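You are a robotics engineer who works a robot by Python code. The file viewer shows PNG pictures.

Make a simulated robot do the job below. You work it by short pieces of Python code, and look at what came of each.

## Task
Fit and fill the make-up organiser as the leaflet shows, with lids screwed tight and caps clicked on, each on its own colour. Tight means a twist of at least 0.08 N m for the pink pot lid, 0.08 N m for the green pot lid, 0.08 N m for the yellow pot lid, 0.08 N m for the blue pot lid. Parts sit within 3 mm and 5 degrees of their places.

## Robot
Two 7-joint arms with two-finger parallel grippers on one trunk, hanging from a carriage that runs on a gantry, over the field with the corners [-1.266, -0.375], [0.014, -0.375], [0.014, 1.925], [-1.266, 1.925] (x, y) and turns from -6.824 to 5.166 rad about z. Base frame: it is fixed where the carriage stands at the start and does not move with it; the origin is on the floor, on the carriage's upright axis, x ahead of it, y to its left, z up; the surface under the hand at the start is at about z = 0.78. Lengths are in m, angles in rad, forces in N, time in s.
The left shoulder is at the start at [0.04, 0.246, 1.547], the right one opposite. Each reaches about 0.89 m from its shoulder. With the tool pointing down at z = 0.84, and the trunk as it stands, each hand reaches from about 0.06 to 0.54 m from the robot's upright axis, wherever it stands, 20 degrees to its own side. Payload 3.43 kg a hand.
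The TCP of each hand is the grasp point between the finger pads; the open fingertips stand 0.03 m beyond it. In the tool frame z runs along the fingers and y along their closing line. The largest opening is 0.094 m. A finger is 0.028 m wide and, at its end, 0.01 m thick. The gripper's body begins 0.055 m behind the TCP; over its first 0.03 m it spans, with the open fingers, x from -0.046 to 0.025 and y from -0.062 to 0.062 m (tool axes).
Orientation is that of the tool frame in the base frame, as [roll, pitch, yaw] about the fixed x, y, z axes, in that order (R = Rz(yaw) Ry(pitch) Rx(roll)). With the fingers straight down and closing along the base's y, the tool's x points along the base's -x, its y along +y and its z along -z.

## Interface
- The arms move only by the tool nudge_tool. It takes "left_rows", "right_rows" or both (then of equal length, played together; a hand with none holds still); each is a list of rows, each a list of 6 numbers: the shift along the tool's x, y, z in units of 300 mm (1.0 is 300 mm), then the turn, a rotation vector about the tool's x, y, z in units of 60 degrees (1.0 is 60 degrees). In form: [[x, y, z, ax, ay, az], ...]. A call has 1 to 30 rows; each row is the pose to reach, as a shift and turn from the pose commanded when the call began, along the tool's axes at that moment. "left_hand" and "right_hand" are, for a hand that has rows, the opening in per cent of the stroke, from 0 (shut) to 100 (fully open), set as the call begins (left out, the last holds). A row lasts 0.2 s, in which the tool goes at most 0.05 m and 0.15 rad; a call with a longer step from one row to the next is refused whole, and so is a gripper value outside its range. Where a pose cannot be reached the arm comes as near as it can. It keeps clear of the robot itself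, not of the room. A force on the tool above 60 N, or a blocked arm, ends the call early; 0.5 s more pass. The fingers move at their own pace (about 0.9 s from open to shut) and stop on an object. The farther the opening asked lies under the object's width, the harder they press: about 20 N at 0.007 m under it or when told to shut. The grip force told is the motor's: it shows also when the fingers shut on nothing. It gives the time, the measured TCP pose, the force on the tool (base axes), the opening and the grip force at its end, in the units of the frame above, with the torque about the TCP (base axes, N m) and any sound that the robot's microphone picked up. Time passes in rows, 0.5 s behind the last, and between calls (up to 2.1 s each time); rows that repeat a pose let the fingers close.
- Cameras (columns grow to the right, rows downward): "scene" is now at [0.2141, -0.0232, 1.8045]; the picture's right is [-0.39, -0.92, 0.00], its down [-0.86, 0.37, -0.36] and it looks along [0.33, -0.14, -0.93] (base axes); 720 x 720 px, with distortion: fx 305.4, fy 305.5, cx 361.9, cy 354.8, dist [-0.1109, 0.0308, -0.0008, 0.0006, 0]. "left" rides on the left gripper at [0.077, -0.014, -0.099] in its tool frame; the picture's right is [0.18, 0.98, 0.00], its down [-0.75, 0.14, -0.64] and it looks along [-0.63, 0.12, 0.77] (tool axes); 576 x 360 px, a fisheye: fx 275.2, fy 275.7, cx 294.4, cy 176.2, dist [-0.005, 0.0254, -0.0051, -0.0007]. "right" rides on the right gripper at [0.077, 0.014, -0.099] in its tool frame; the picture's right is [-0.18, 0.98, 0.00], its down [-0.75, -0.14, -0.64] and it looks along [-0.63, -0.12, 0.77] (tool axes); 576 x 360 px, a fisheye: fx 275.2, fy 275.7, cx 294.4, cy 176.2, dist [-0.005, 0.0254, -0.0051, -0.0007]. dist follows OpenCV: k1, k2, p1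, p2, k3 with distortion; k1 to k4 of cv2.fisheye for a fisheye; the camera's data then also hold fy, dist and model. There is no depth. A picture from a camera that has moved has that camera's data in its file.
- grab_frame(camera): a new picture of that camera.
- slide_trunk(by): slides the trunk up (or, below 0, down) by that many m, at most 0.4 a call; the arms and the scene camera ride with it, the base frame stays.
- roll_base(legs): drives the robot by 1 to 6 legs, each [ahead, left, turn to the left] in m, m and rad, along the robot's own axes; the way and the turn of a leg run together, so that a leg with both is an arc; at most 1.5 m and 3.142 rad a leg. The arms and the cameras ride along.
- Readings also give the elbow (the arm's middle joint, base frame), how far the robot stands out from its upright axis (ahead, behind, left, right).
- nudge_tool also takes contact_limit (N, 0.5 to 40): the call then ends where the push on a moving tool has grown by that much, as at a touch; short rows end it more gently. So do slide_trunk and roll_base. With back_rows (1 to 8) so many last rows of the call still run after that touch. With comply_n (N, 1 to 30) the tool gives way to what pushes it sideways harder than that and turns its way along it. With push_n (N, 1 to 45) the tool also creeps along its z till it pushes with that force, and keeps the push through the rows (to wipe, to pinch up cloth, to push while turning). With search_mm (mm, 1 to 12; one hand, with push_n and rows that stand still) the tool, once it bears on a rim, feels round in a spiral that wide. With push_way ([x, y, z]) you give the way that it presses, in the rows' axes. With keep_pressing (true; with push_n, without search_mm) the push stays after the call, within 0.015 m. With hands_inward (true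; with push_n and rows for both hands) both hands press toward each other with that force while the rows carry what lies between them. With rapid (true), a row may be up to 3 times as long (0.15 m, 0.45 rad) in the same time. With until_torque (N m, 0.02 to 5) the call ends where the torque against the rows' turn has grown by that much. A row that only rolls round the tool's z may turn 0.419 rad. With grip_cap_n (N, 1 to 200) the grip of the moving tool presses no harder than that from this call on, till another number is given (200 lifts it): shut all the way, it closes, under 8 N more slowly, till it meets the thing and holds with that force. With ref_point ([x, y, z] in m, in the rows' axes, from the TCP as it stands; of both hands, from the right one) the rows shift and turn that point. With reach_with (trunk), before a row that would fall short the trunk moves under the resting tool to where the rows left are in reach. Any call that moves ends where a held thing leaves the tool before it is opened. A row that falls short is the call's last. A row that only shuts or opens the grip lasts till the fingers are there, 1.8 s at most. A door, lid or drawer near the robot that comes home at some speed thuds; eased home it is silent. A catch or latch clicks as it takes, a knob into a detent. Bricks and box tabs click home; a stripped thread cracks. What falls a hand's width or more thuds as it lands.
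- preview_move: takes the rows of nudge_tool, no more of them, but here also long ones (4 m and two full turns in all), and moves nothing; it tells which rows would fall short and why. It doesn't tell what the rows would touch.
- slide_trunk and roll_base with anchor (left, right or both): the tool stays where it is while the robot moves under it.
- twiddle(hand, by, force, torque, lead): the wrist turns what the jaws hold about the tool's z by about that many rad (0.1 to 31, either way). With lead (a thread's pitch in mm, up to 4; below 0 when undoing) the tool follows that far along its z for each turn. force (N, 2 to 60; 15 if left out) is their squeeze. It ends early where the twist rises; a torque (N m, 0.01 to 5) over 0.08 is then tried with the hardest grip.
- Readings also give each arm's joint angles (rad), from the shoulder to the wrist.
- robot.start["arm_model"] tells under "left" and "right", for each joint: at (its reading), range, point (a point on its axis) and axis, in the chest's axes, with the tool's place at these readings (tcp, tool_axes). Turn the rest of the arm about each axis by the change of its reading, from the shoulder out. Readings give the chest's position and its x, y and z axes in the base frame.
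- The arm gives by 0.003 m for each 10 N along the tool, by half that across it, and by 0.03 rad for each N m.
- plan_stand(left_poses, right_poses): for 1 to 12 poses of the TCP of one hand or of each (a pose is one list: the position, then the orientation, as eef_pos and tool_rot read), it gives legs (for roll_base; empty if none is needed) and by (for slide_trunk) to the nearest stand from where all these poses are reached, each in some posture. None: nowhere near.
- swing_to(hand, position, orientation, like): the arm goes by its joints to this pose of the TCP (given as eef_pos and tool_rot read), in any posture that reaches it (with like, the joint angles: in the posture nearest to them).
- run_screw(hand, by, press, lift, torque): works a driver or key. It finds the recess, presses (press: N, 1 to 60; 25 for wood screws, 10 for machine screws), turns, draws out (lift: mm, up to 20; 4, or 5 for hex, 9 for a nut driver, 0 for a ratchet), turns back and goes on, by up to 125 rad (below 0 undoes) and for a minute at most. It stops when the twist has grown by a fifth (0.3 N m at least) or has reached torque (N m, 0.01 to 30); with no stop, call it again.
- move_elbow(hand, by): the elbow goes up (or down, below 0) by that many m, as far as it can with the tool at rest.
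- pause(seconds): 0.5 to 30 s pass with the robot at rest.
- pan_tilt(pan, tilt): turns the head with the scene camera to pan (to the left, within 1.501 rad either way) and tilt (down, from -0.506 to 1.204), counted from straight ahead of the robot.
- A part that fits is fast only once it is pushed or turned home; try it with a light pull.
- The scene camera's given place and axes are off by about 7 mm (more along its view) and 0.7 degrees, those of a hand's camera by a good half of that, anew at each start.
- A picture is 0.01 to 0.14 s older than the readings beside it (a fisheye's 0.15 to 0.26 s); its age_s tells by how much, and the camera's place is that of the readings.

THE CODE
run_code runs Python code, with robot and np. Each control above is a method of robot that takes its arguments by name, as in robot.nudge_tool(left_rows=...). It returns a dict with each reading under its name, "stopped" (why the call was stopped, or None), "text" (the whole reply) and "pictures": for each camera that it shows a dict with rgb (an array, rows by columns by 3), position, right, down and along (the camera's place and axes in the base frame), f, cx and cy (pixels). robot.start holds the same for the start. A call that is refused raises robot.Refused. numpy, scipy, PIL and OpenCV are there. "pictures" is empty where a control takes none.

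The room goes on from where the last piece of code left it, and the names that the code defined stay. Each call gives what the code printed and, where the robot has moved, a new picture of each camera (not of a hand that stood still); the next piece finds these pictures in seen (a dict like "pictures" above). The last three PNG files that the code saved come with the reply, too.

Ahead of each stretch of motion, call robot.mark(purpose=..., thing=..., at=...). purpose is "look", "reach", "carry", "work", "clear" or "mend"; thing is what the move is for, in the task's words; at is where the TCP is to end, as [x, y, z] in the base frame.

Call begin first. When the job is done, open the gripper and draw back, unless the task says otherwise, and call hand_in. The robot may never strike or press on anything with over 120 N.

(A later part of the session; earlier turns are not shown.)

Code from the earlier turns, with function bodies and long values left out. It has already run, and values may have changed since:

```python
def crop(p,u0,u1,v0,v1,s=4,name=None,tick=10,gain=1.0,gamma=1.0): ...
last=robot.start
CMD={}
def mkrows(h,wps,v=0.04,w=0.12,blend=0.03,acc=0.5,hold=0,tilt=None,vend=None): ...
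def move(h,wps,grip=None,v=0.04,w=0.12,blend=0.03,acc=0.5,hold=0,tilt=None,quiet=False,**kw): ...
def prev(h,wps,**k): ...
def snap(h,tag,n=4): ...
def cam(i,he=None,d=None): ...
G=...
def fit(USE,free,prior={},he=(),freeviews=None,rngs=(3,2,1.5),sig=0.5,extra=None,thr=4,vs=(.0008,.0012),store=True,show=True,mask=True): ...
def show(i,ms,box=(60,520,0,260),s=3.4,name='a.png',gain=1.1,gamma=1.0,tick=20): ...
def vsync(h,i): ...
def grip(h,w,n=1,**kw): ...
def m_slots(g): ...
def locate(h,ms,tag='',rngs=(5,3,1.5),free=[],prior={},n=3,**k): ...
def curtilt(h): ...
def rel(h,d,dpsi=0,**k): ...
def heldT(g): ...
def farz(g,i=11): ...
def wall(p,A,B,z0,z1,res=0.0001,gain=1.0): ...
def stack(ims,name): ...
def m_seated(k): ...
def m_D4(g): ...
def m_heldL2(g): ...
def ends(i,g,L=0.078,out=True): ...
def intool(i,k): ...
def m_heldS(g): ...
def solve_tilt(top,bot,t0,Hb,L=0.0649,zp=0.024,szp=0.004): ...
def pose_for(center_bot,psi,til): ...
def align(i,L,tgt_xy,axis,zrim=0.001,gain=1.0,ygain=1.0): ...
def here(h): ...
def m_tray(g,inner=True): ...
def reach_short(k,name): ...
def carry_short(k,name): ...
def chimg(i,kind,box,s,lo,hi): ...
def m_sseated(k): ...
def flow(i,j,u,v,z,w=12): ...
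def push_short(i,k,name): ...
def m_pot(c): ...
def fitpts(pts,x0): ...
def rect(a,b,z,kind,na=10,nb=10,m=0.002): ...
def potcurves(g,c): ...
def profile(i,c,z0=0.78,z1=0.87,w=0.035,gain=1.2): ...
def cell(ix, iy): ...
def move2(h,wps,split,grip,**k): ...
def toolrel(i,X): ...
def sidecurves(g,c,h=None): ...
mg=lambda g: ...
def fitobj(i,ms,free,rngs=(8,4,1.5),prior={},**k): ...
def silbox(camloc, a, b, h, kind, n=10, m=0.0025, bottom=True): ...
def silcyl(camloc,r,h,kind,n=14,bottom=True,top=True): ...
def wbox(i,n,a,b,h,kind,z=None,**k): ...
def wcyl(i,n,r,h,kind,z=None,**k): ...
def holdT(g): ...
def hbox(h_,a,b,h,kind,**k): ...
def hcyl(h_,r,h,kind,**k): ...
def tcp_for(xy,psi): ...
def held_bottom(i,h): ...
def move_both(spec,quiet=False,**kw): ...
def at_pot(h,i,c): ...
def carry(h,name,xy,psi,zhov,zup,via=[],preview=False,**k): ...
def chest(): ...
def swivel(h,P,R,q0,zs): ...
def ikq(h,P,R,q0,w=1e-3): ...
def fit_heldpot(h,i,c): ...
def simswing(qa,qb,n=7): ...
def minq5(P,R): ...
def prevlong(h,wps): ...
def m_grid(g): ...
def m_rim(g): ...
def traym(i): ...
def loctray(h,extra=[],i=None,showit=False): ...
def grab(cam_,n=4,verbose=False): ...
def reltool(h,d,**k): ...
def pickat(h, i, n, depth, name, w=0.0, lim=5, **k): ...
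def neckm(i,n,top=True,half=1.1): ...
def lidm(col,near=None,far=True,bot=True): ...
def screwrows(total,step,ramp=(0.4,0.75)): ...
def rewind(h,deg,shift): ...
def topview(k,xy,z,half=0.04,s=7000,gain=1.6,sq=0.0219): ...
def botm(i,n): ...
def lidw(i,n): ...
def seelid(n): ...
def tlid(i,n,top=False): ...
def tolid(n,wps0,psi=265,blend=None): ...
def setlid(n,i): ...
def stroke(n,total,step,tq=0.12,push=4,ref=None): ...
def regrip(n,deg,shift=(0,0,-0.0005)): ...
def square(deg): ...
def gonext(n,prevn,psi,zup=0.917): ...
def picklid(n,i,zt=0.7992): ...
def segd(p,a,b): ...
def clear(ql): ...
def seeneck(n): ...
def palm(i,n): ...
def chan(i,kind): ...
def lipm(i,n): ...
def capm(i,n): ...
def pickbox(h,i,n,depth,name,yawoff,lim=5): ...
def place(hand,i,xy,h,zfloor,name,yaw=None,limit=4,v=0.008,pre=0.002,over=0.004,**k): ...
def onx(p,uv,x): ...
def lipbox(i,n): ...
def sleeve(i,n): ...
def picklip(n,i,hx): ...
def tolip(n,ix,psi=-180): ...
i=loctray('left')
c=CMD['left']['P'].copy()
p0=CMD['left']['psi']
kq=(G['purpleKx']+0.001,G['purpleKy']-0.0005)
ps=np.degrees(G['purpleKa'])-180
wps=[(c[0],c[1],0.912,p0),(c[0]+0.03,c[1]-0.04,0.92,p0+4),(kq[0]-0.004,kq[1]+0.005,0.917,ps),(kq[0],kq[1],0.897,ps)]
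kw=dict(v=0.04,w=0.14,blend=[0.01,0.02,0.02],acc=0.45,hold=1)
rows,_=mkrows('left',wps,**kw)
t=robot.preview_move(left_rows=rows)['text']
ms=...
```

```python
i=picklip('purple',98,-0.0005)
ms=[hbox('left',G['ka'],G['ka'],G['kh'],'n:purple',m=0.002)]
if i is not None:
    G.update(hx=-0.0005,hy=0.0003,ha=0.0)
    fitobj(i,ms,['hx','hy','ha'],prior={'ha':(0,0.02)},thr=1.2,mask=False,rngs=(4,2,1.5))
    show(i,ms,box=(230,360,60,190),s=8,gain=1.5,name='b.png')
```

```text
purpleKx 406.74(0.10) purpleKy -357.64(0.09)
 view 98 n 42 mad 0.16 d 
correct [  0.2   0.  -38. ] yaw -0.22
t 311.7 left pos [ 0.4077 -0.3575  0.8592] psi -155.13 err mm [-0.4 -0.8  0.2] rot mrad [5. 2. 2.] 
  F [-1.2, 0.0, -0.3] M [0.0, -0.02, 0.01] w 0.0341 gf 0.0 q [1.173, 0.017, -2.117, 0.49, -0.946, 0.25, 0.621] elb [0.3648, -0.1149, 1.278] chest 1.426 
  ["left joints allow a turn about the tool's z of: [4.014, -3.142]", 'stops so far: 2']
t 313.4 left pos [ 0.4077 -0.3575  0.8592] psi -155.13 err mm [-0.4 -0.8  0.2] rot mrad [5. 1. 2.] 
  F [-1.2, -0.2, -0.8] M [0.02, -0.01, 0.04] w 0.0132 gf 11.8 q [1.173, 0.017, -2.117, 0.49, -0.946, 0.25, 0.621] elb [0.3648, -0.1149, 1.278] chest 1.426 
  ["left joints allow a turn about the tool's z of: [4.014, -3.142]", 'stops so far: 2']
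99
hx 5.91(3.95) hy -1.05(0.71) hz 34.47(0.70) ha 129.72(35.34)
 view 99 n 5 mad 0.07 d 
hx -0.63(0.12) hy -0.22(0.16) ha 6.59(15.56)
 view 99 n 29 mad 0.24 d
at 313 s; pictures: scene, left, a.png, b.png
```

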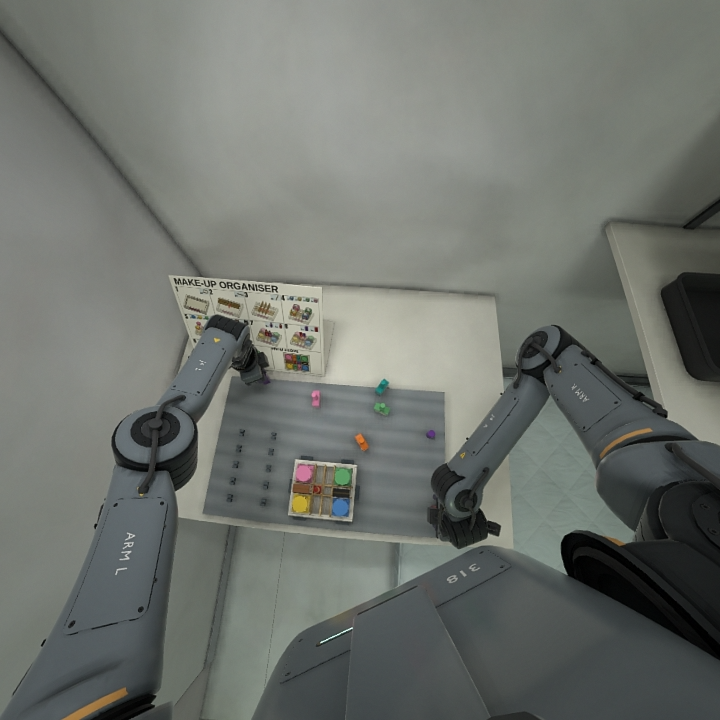

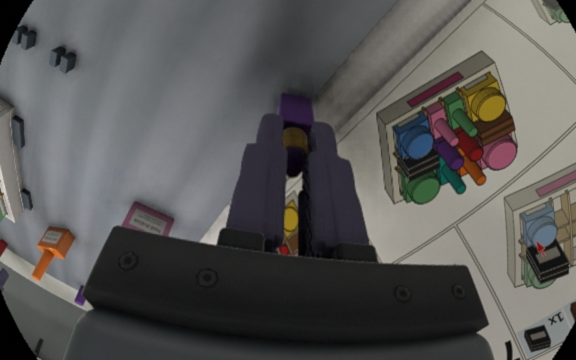

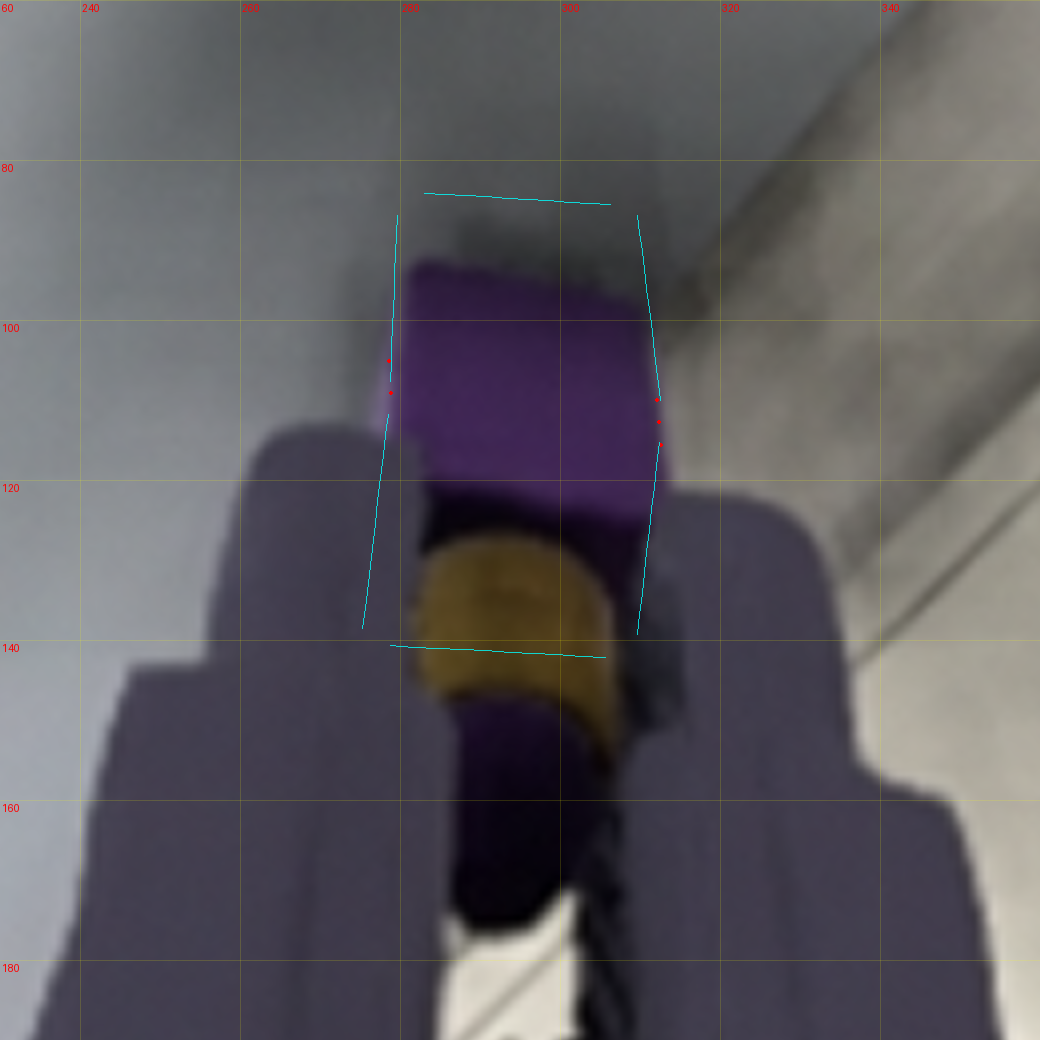

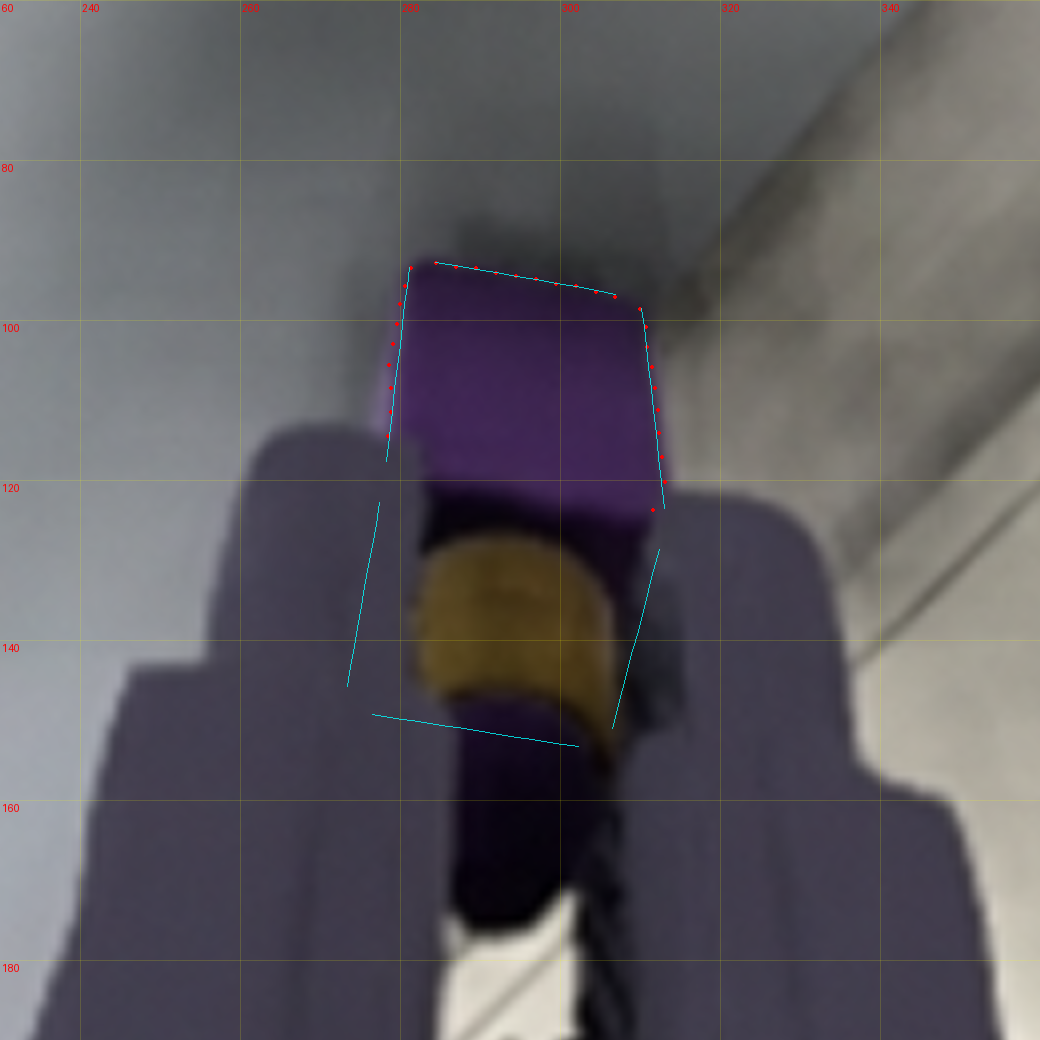

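```python
i=tolip('purple',-1)
```

```text
15 every row is in reach
t 316.5 left pos [ 0.1806 -0.0641  0.9121] psi -179.77 err mm [-0.8 -0.7  0.1] rot mrad [6. 0. 4.] 
  F [0.6, 0.0, -0.7] M [-0.01, 0.02, 0.03] w 0.0132 gf 12.1 q [1.19, 0.319, -2.14, 2.046, -1.098, -0.623, 1.206] elb [0.4519, -0.064, 1.2882] chest 1.4269 
  ["left joints allow a turn about the tool's z of: [4.363, -1.92]", 'stops so far: 2']
 tray -> 100 inliers 104/140 d [ 2.3 -0.   1.1  0.3  0.3 -0.5] P [ 0.1824 -0.0641  0.9139] psi -179.77 z [0.6 5.3] vs cmd [ 1.  -0.6  1.9]
hx 4.88(7.75) hy -0.75(1.56) ha 146.37(144.33)
 view 100 n 6 mad 0.05 d 
[ 0.18184349 -0.06345936  0.84270771] [ 0.18081163 -0.06319195]
at 317 s; pictures: scene, left, a.png
```

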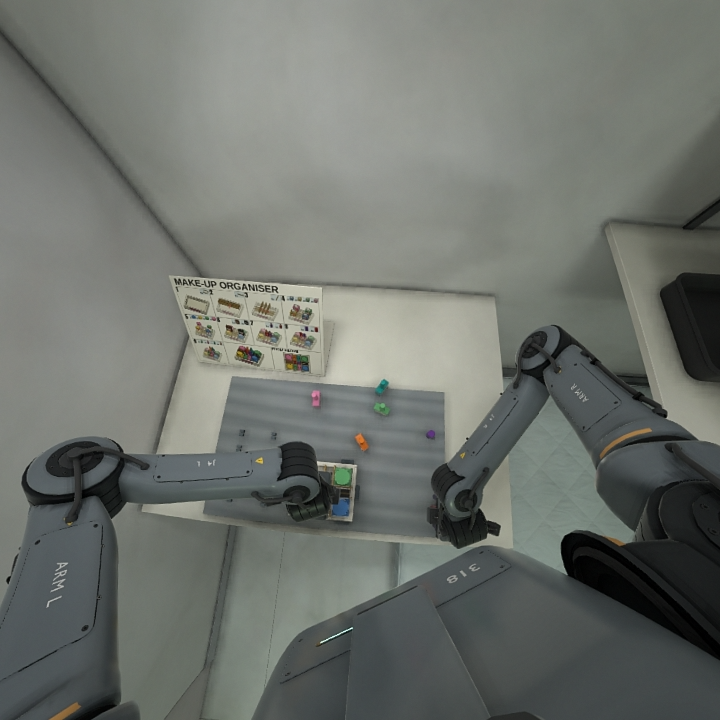

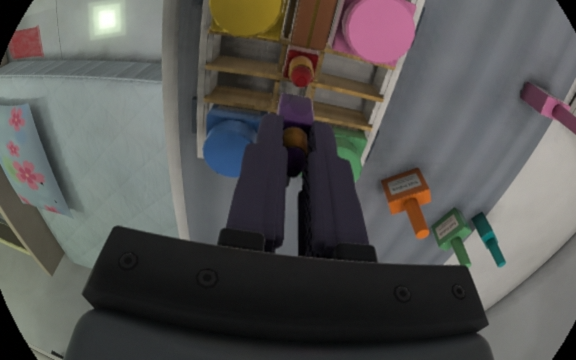

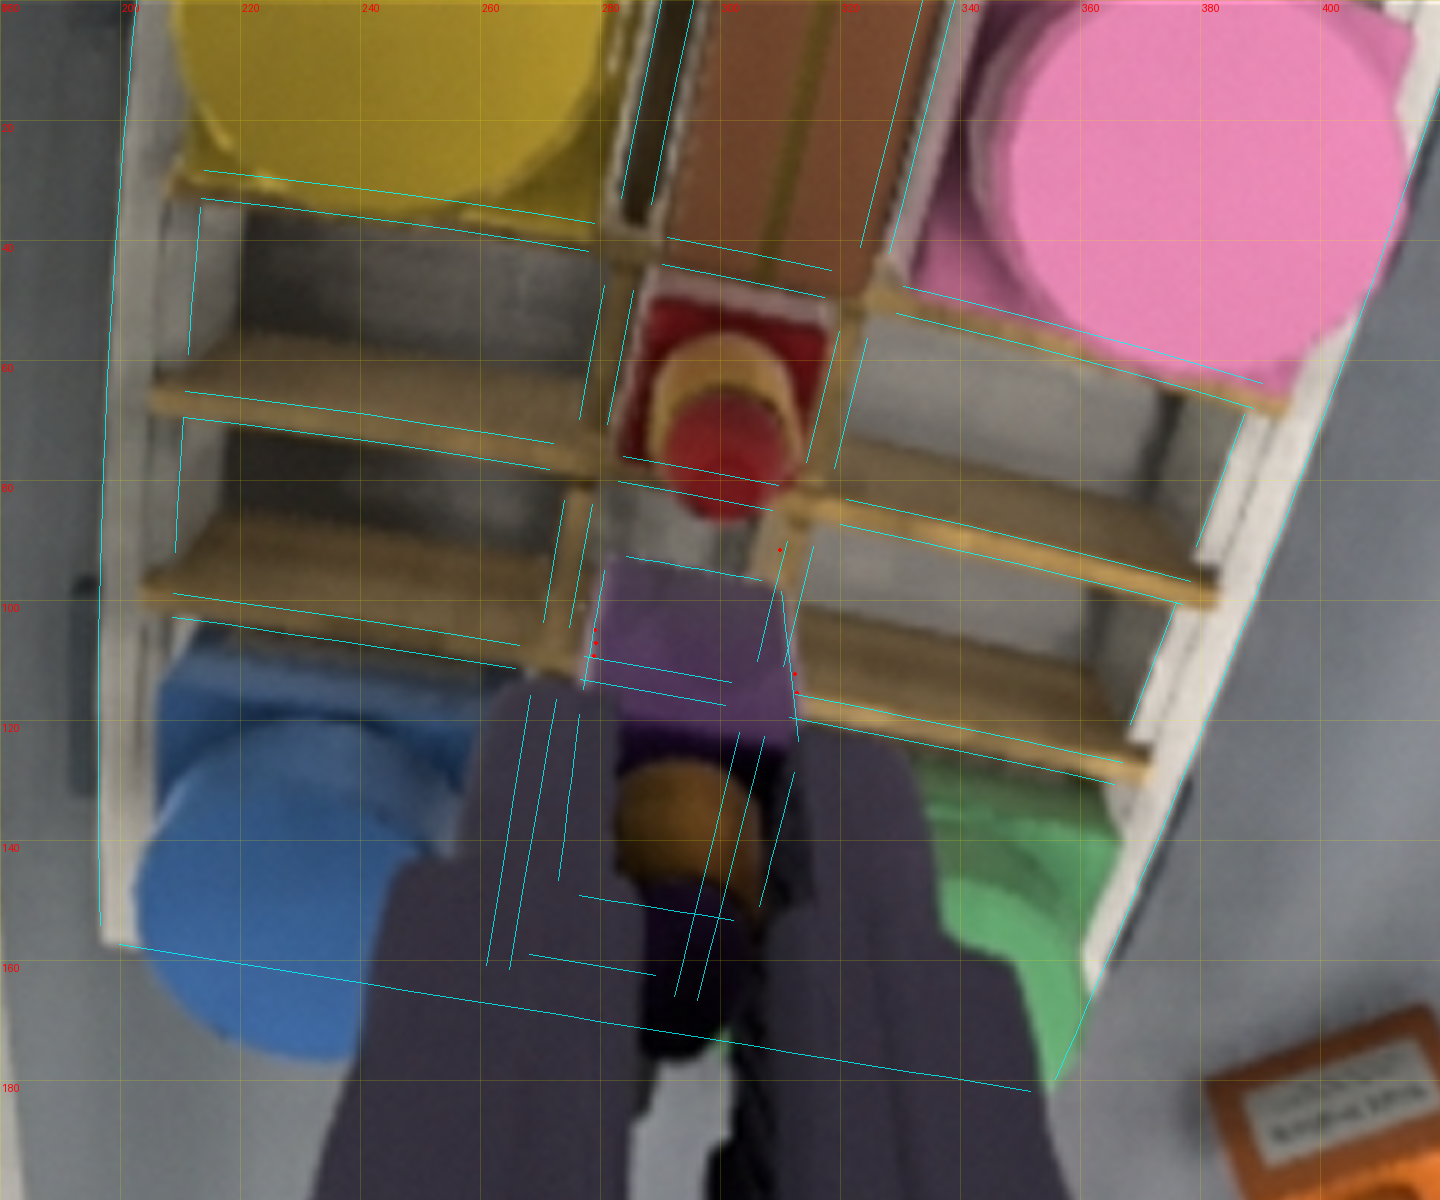

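```python
r=place('left',100,cell(-1,0)+[0.0003,0],G['kh'],G['fz'],'purple lipstick',yaw=0,limit=2.5,v=0.007,pre=0.005,over=0.004)
i=loctray('left')
ms=[hbox('left',G['ka'],G['ka'],G['kh'],'n:purple',m=0.002)]
show(i,traym(i)+ms,box=(180,420,0,200),s=6,gain=1.4)
print(held_bottom(i,G['kh']),cell(-1,0))
```

```text
bottom [ 0.1818 -0.0635  0.8427] correct [ -0.7   0.3 -47.7] yaw -0.54 up axis [  -1.   -5. 1000.]
t 319.4 left pos [ 0.1799 -0.0634  0.8672] psi 179.77 err mm [-0.8 -0.3  6.9] rot mrad [-5. -2.  5.] 
  F [0.9, 0.5, 0.0] M [-0.01, 0.0, 0.01] w 0.0132 gf 11.3 q [1.121, 0.304, -2.194, 1.922, -0.969, -0.654, 1.07] elb [0.4425, -0.0558, 1.2637] chest 1.4257 
  ["left joints allow a turn about the tool's z of: [4.189, -2.269]", 'stops so far: 2', "stopped in row 10 (left hand): the force on the tool changed by as much as was asked; the commanded pose now lies on the row's line, as far along as the tool got"]
 tray -> 101 inliers 82/111 d [ 1.9  0.1 -0.7  0.1  0.1 -1.3] P [ 0.1809 -0.0632  0.8666] psi 179.68 z [ 1.7 -3.8] vs cmd [ 1.   0.2 -0.6]
(array([ 0.18039209, -0.06325844,  0.79546388]), array([[-0.99999801,  0.0010811 , -0.00167627],
       [-0.00108746, -0.99999221,  0.00379375],
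       [-0.00167216,  0.00379557,  0.9999914 ]])) [ 0.18081163 -0.06319195]
at 319 s; pictures: scene, left, a.png
```

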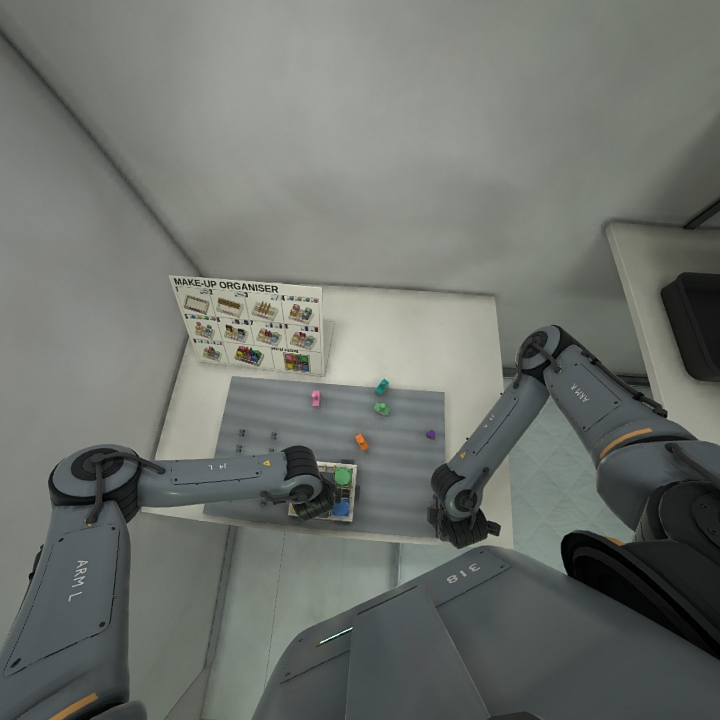

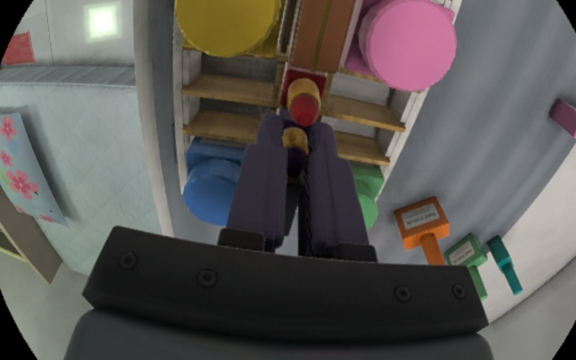

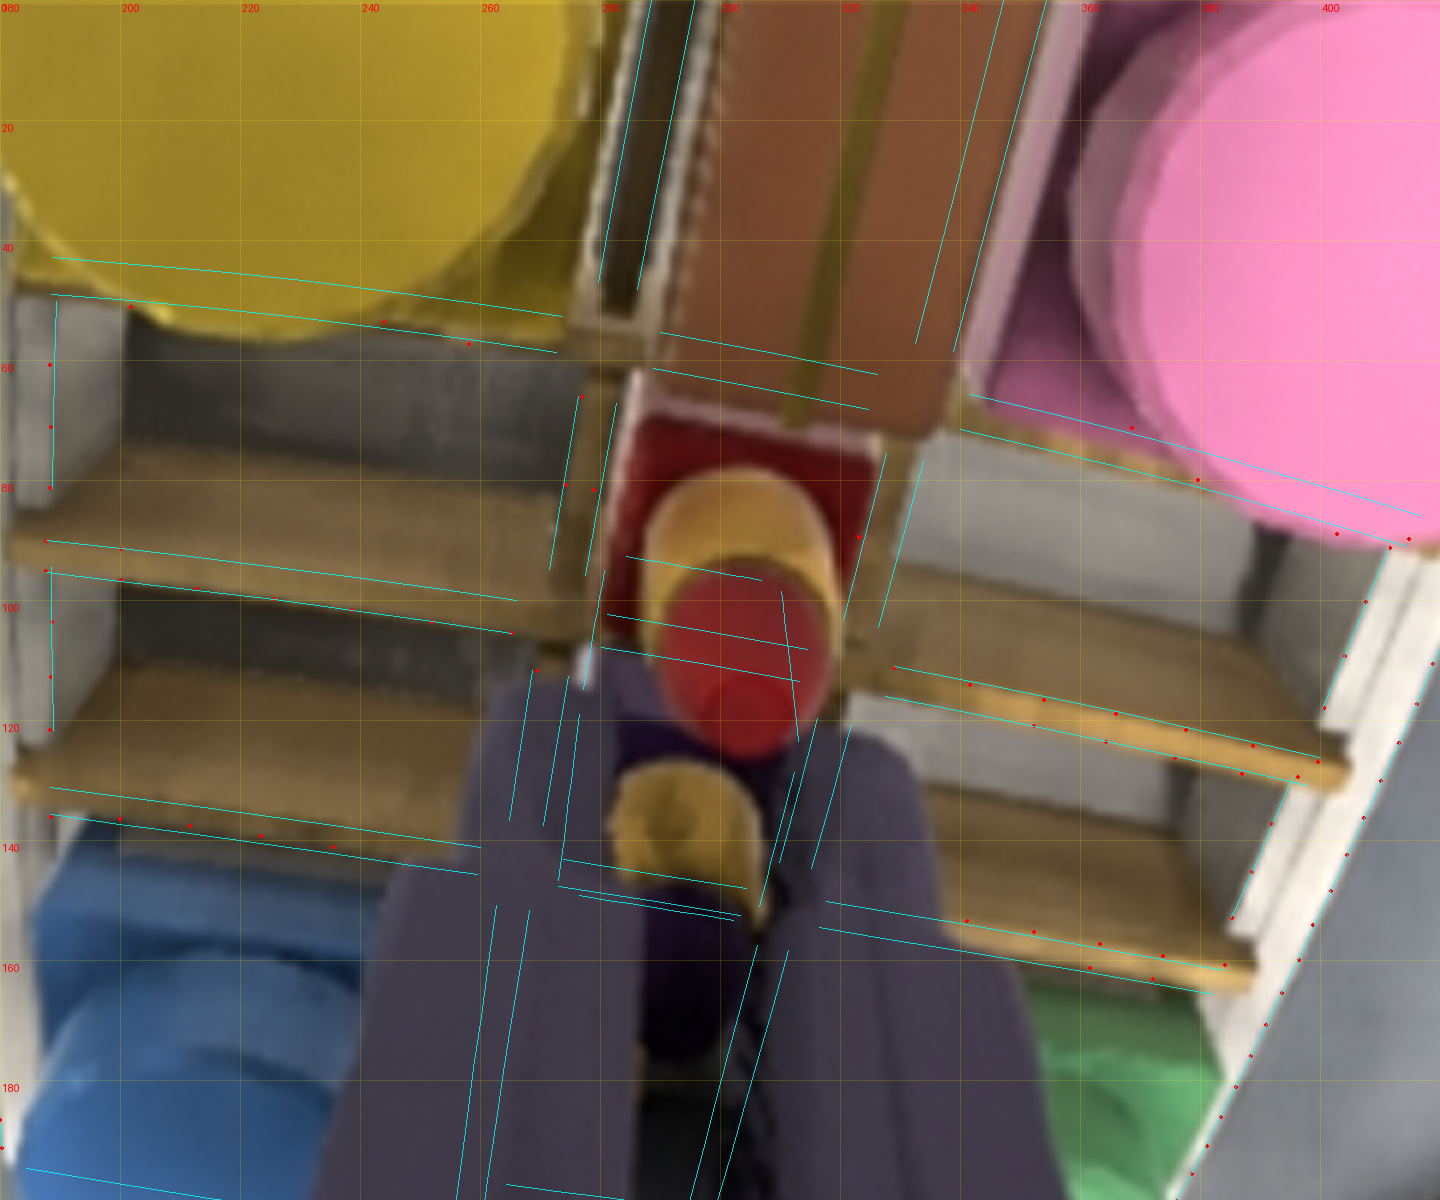

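```python
iR=snap('right','red cap hover',3); print(iR, cam(iR)['P'], CMD['right']['P'])
G.update(cr=0.0092,ch=0.0335,cz=0.8215)
ms=capm(iR,'red'); fit({iR:ms,57:capm(57,'red'),58:capm(58,'red'),92:capm(92,'red')},['redCx','redCy','cz','cr','ch'],prior={'cz':(0.8215,0.001)},freeviews=[57,58,92],vs=(.002,.002),rngs=(6,3,1.5),thr=2)
show(iR,ms,box=(240,360,60,160),s=9,gain=1.5)
vsync('left',101)
c=CMD['left']['P'].copy(); p0=CMD['left']['psi']; pb=(G['pinkBx'],G['pinkBy']-0.001); ps=np.degrees(G['pinkBa'])-90
wL=[(c[0],c[1],0.912,p0),(c[0]+0.01,c[1]-0.04,0.925,p0+1),(pb[0]-0.002,pb[1]+0.005,0.925,ps),(pb[0],pb[1],0.908,ps)]
prev('left',wL,v=0.04,w=0.14,blend=[0.01,0.02,0.02],acc=0.45,hold=1)
```

```text
102 [-0.10663348 -0.03576513  0.86762544] [-0.10646994 -0.03397493  0.868     ]
redCx -104.66(0.33) redCy -33.51(0.09) cz 823.43(0.66) cr 9.29(0.07) ch 32.48(0.26)
 view 102 n 44 mad 0.25 d 
 view 57 n 44 mad 0.26 d [ 2.2 -0.5  3.  -0.   0.4  0.1]
 view 58 n 44 mad 0.19 d [ 1.5 -0.3  2.5 -0.1  0.4  0.1]
 view 92 n 44 mad 0.10 d [-0.6  0.1  0.1 -0.   0.1 -0. ]
vsync [ 1.   0.2 -0.6] [ 0.8  0.3 -1.5]
11 every row is in reach
at 319 s; pictures: scene, a.png
```

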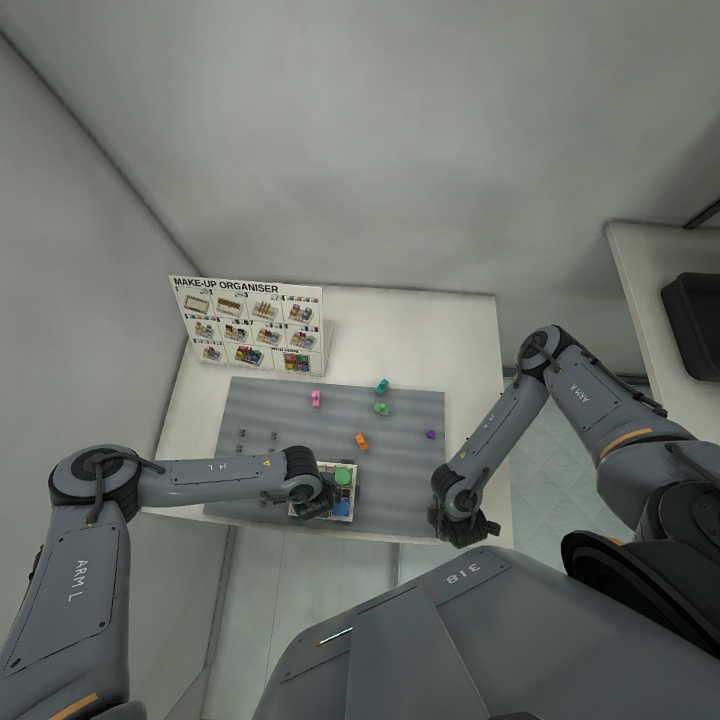

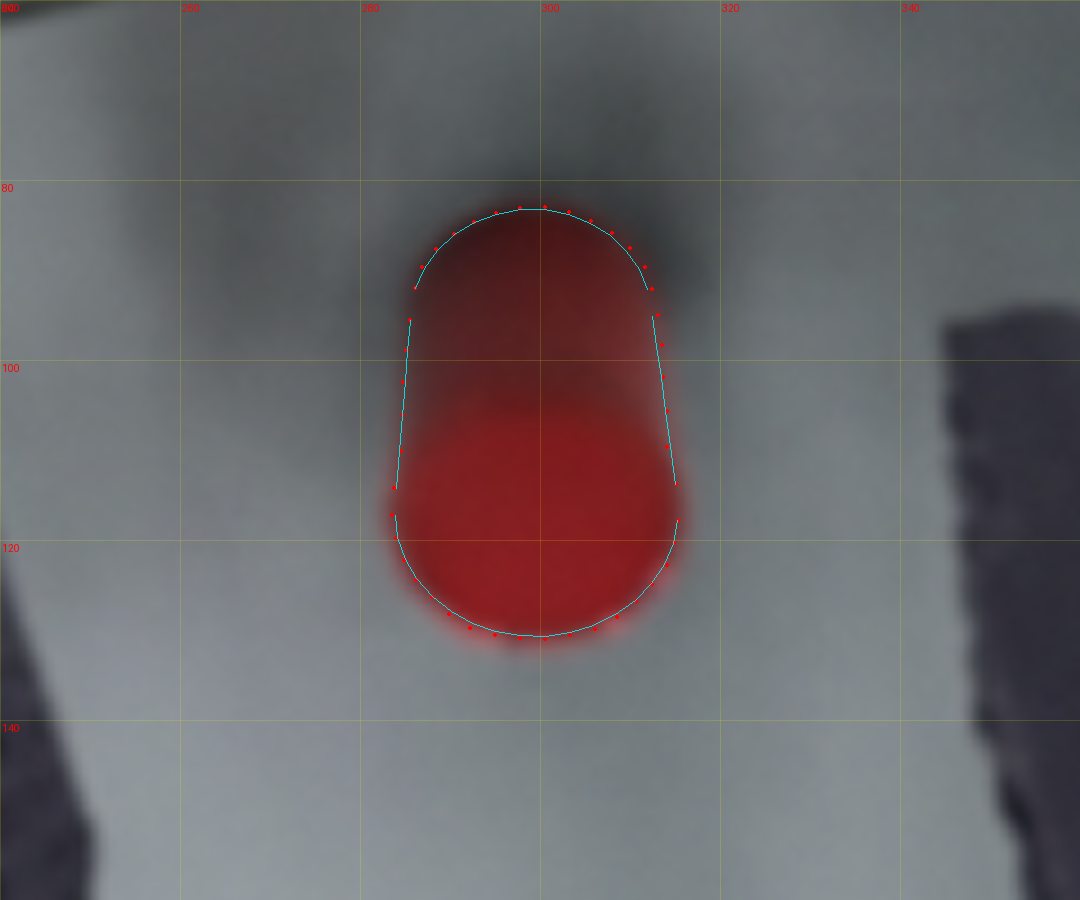

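```python
G.update(cr=0.0094,ch=0.0333,cz=0.8215)
fitobj(iR,capm(iR,'red'),['redCx','redCy'],rngs=(3,1.5),thr=2)
def captarget(i,n,hx,depth=0.018):
    p=cam(i); tgt=np.array([G[n+'Cx']-hx*p['R'][0,0],G[n+'Cy']-hx*p['R'][1,0],G['cz']-depth+0.03]); tgt[:2]-=p['R'][:2,2]*0.025
    e=tgt-p['P']; print('correct',np.round(e*1e3,1)); c=CMD['right']; assert np.abs(e[:2]).max()<0.012
    return [(*(c['P']+[e[0],e[1],e[2]*0.3]),c['psi']),(*(c['P']+e),c['psi'])]
wR=captarget(iR,'red',-0.001)
robot.mark(purpose='clear',thing='purple lipstick',at=[c[0],c[1],0.912])
grip('left',0.032)
robot.mark(purpose='reach',thing='red cap',at=list(wR[-1][:3]))
move_both({'left':(wL,dict(v=0.04,w=0.14,blend=[0.01,0.02,0.02],acc=0.45,hold=1)),'right':(wR,dict(v=0.007,acc=0.4,blend=0.003,grip=0.036,delay=3))})
grip('right',0.0)
def seecap(n,hx):
    i=snap('right',n+' cap gripped',3); print(i)
    G.update(hx=hx,hy=0,hz=0.012,ha=0,hp=0,hr=0)
    ms=[hcyl('right',G['cr'],G['ch'],'n:'+n)]
    fitobj(i,ms,['hx','hy','hz'],prior={'hz':(last['right_eef_pos'][2]-G['cz'],0.0007)},thr=1.5,mask=(n=='red'))
    show(i,ms,box=(240,360,70,190),s=9,gain=1.6); return i
i=seecap('red',-0.001)
iPB=snap('left','pink bottle hover',3); print(iPB)
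```

```text
redCx -103.57(0.10) redCy -33.68(0.08)
 view 102 n 44 mad 0.21 d 
correct [  2.1   2.2 -34.1]
t 320.2 left pos [ 0.18   -0.0634  0.8671] psi 179.77 err mm [-0.9 -0.2  0.5] rot mrad [-1. -0.  2.] 
  F [-0.3, 0.1, -0.3] M [-0.01, 0.03, -0.02] w 0.0324 gf 0.1 q [1.121, 0.304, -2.194, 1.922, -0.969, -0.654, 1.07] elb [0.4425, -0.0558, 1.2637] chest 1.4257 
  ["left joints allow a turn about the tool's z of: [4.189, -2.269]", 'stops so far: 2']
t 322.7 left pos [ 0.2394 -0.3095  0.9075] psi -174.56 err mm [-1.6 -1.6 -0.5] rot mrad [  6.   4. -10.] 
  F [0.3, -0.3, -1.1] M [-0.05, 0.03, 0.02] w 0.0324 gf 0.1 q [1.285, 0.101, -1.998, 1.241, -1.054, -0.12, 0.785] elb [0.3917, -0.1154, 1.3182] chest 1.4259 
  ["left joints allow a turn about the tool's z of: [4.189, -2.618]", "right joints allow a turn about the tool's z of: [4.538, -5.061]", 'stops so far: 2']
t 322.7 right pos [-0.1055 -0.0334  0.8336] psi 0.32 err mm [-1.1 -1.6 -0.3] rot mrad [-4.  1.  6.] 
  F [-0.4, -0.3, -0.1] M [0.02, 0.01, -0.01] w 0.0357 gf 0.1 q [0.737, 0.571, -2.248, 2.04, -0.641, -1.096, 1.637] elb [-0.2527, -0.3004, 1.1921] chest 1.4259 
  ["left joints allow a turn about the tool's z of: [4.189, -2.618]", "right joints allow a turn about the tool's z of: [4.538, -5.061]", 'stops so far: 2']
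t 323.5 right pos [-0.1055 -0.0334  0.8336] psi 0.32 err mm [-1.1 -1.6 -0.3] rot mrad [-4.  1.  6.] 
  F [0.5, 0.0, 0.3] M [0.02, -0.03, 0.03] w 0.0193 gf 20.5 q [0.738, 0.571, -2.248, 2.04, -0.641, -1.094, 1.637] elb [-0.2527, -0.3004, 1.1921] chest 1.4259 
  ["right joints allow a turn about the tool's z of: [4.538, -5.061]", 'stops so far: 2']
103
hx -0.97(0.31) hy -0.77(0.23) hz 11.76(0.51)
 view 103 n 23 mad 0.35 d 
104
at 324 s; pictures: scene, right, left, a.png
```

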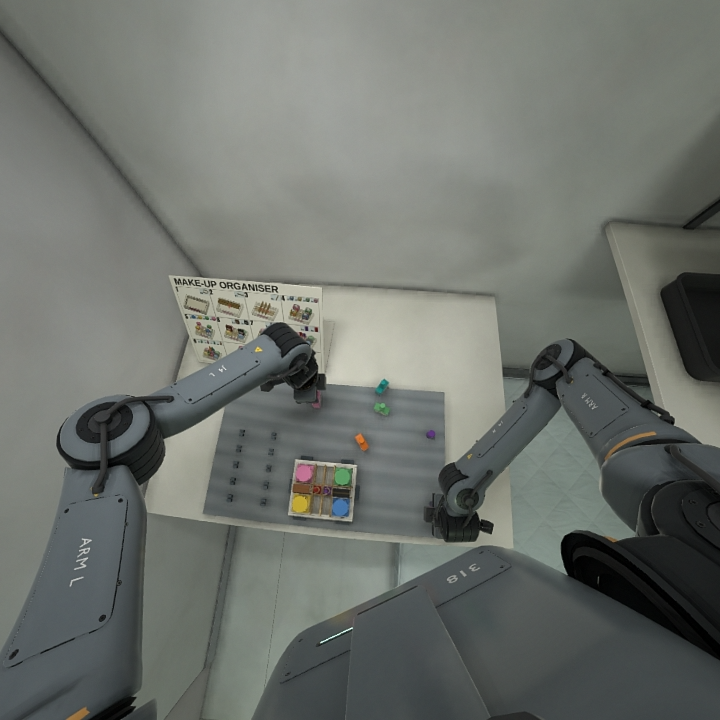

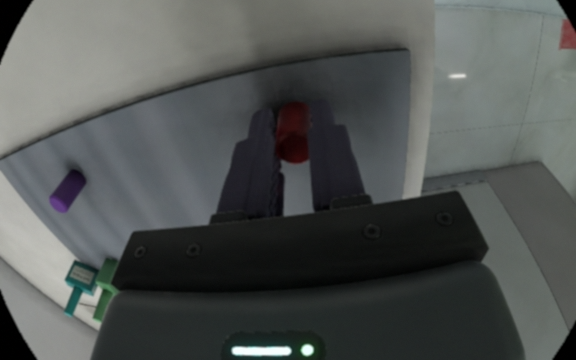

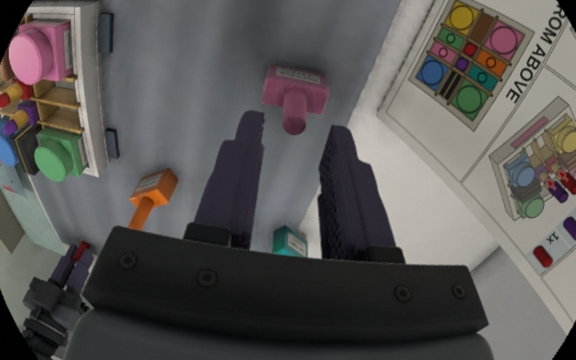

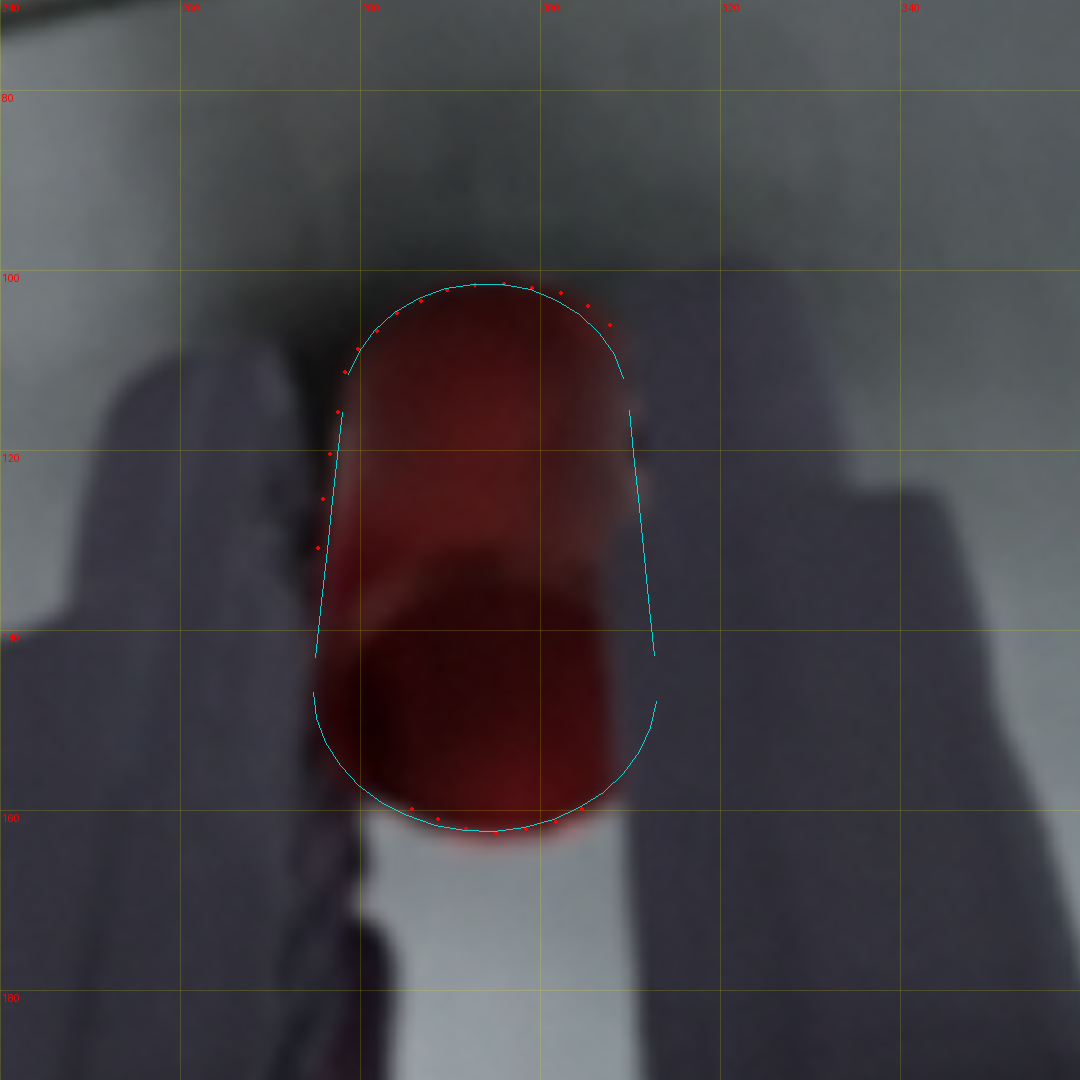

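```python
G.update(cr=0.0098,hy=-0.0002)
ms=[hcyl('right',G['cr'],G['ch'],'n:red')]
fitobj(103,ms,['hx','hy'],thr=1.5,rngs=(3,1.5))
G.update(redKx=0.2066,redKy=-0.0636,redKa=0,purpleKx=0.1804,purpleKy=-0.0633,purpleKa=0,kz=0.8317)
def tocap(n,psi=0):
    c=CMD['right']['P']; p0=CMD['right']['psi']; xy=tcp_for((G[n+'Kx'],G[n+'Ky']),psi); u=(xy-c[:2])/np.linalg.norm(xy-c[:2])
    wps=[(c[0],c[1],0.875,p0),(*(c[:2]+0.12*u),0.93,p0+0.4*(psi-p0)),(xy[0],xy[1],0.93,psi),(xy[0],xy[1],0.918,psi)]
    kw=dict(v=0.04,w=0.14,blend=[0.02,0.04,0.01],acc=0.4,hold=1)
    rows,_=mkrows('right',wps,**kw); t=robot.preview_move(right_rows=rows)['text']; print(len(rows),t)
    if 'every row' not in t: return None
    robot.mark(purpose='carry',thing=n+' cap',at=[xy[0],xy[1],0.918])
    move('right',wps,**kw)
    i=loctray('right')
    ms=[hcyl('right',G['cr'],G['ch'],'n:'+n)]
    fit({i:ms},['hx','hy'],freeviews=[],rngs=(3,1.5),thr=1.5,store=False,mask=(n=='red'))
    show(i,traym(i)+ms+[lipbox(i,'red'),sleeve(i,'red'),lipbox(i,'purple'),sleeve(i,'purple')],box=(220,380,30,180),s=8,gain=1.4)
    print(held_bottom(i,G['ch'])[0]); return i
i=tocap('red')
k=snap('left','side view',3); crop(cam(k),0,110,40,200,s=7,gain=1.3,tick=10).save('b.png')
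```

```text
hx -0.74(0.14) hy -0.52(0.16)
 view 103 n 23 mad 0.64 d 
13 every row is in reach
t 326.3 right pos [ 0.206  -0.062   0.9154] psi 0.32 err mm [ 0.1  1.1 -2.6] rot mrad [-4.  1.  6.] 
  F [-0.6, -0.2, -0.2] M [0.01, -0.01, -0.02] w 0.0193 gf 19.6 q [1.127, -0.237, -2.009, 1.534, -1.234, -0.419, 2.269] elb [0.0303, -0.2633, 1.2778] chest 1.4275 
  ["right joints allow a turn about the tool's z of: [0.873, -5.411]", 'stops so far: 2']
 tray -> 105 inliers 104/142 d [ 0.3 -0.4  3.  -0.6 -0.6  1.6] P [ 0.2074 -0.0625  0.9187] psi 0.39 z [-2.4 -5.2] vs cmd [1.5 0.6 0.7]
hx -0.20(0.20) hy -0.43(0.16)
 view 105 n 12 mad 0.41 d 
[ 0.20802249 -0.06321388  0.87367038]
at 326 s; pictures: scene, right, a.png, b.png
```

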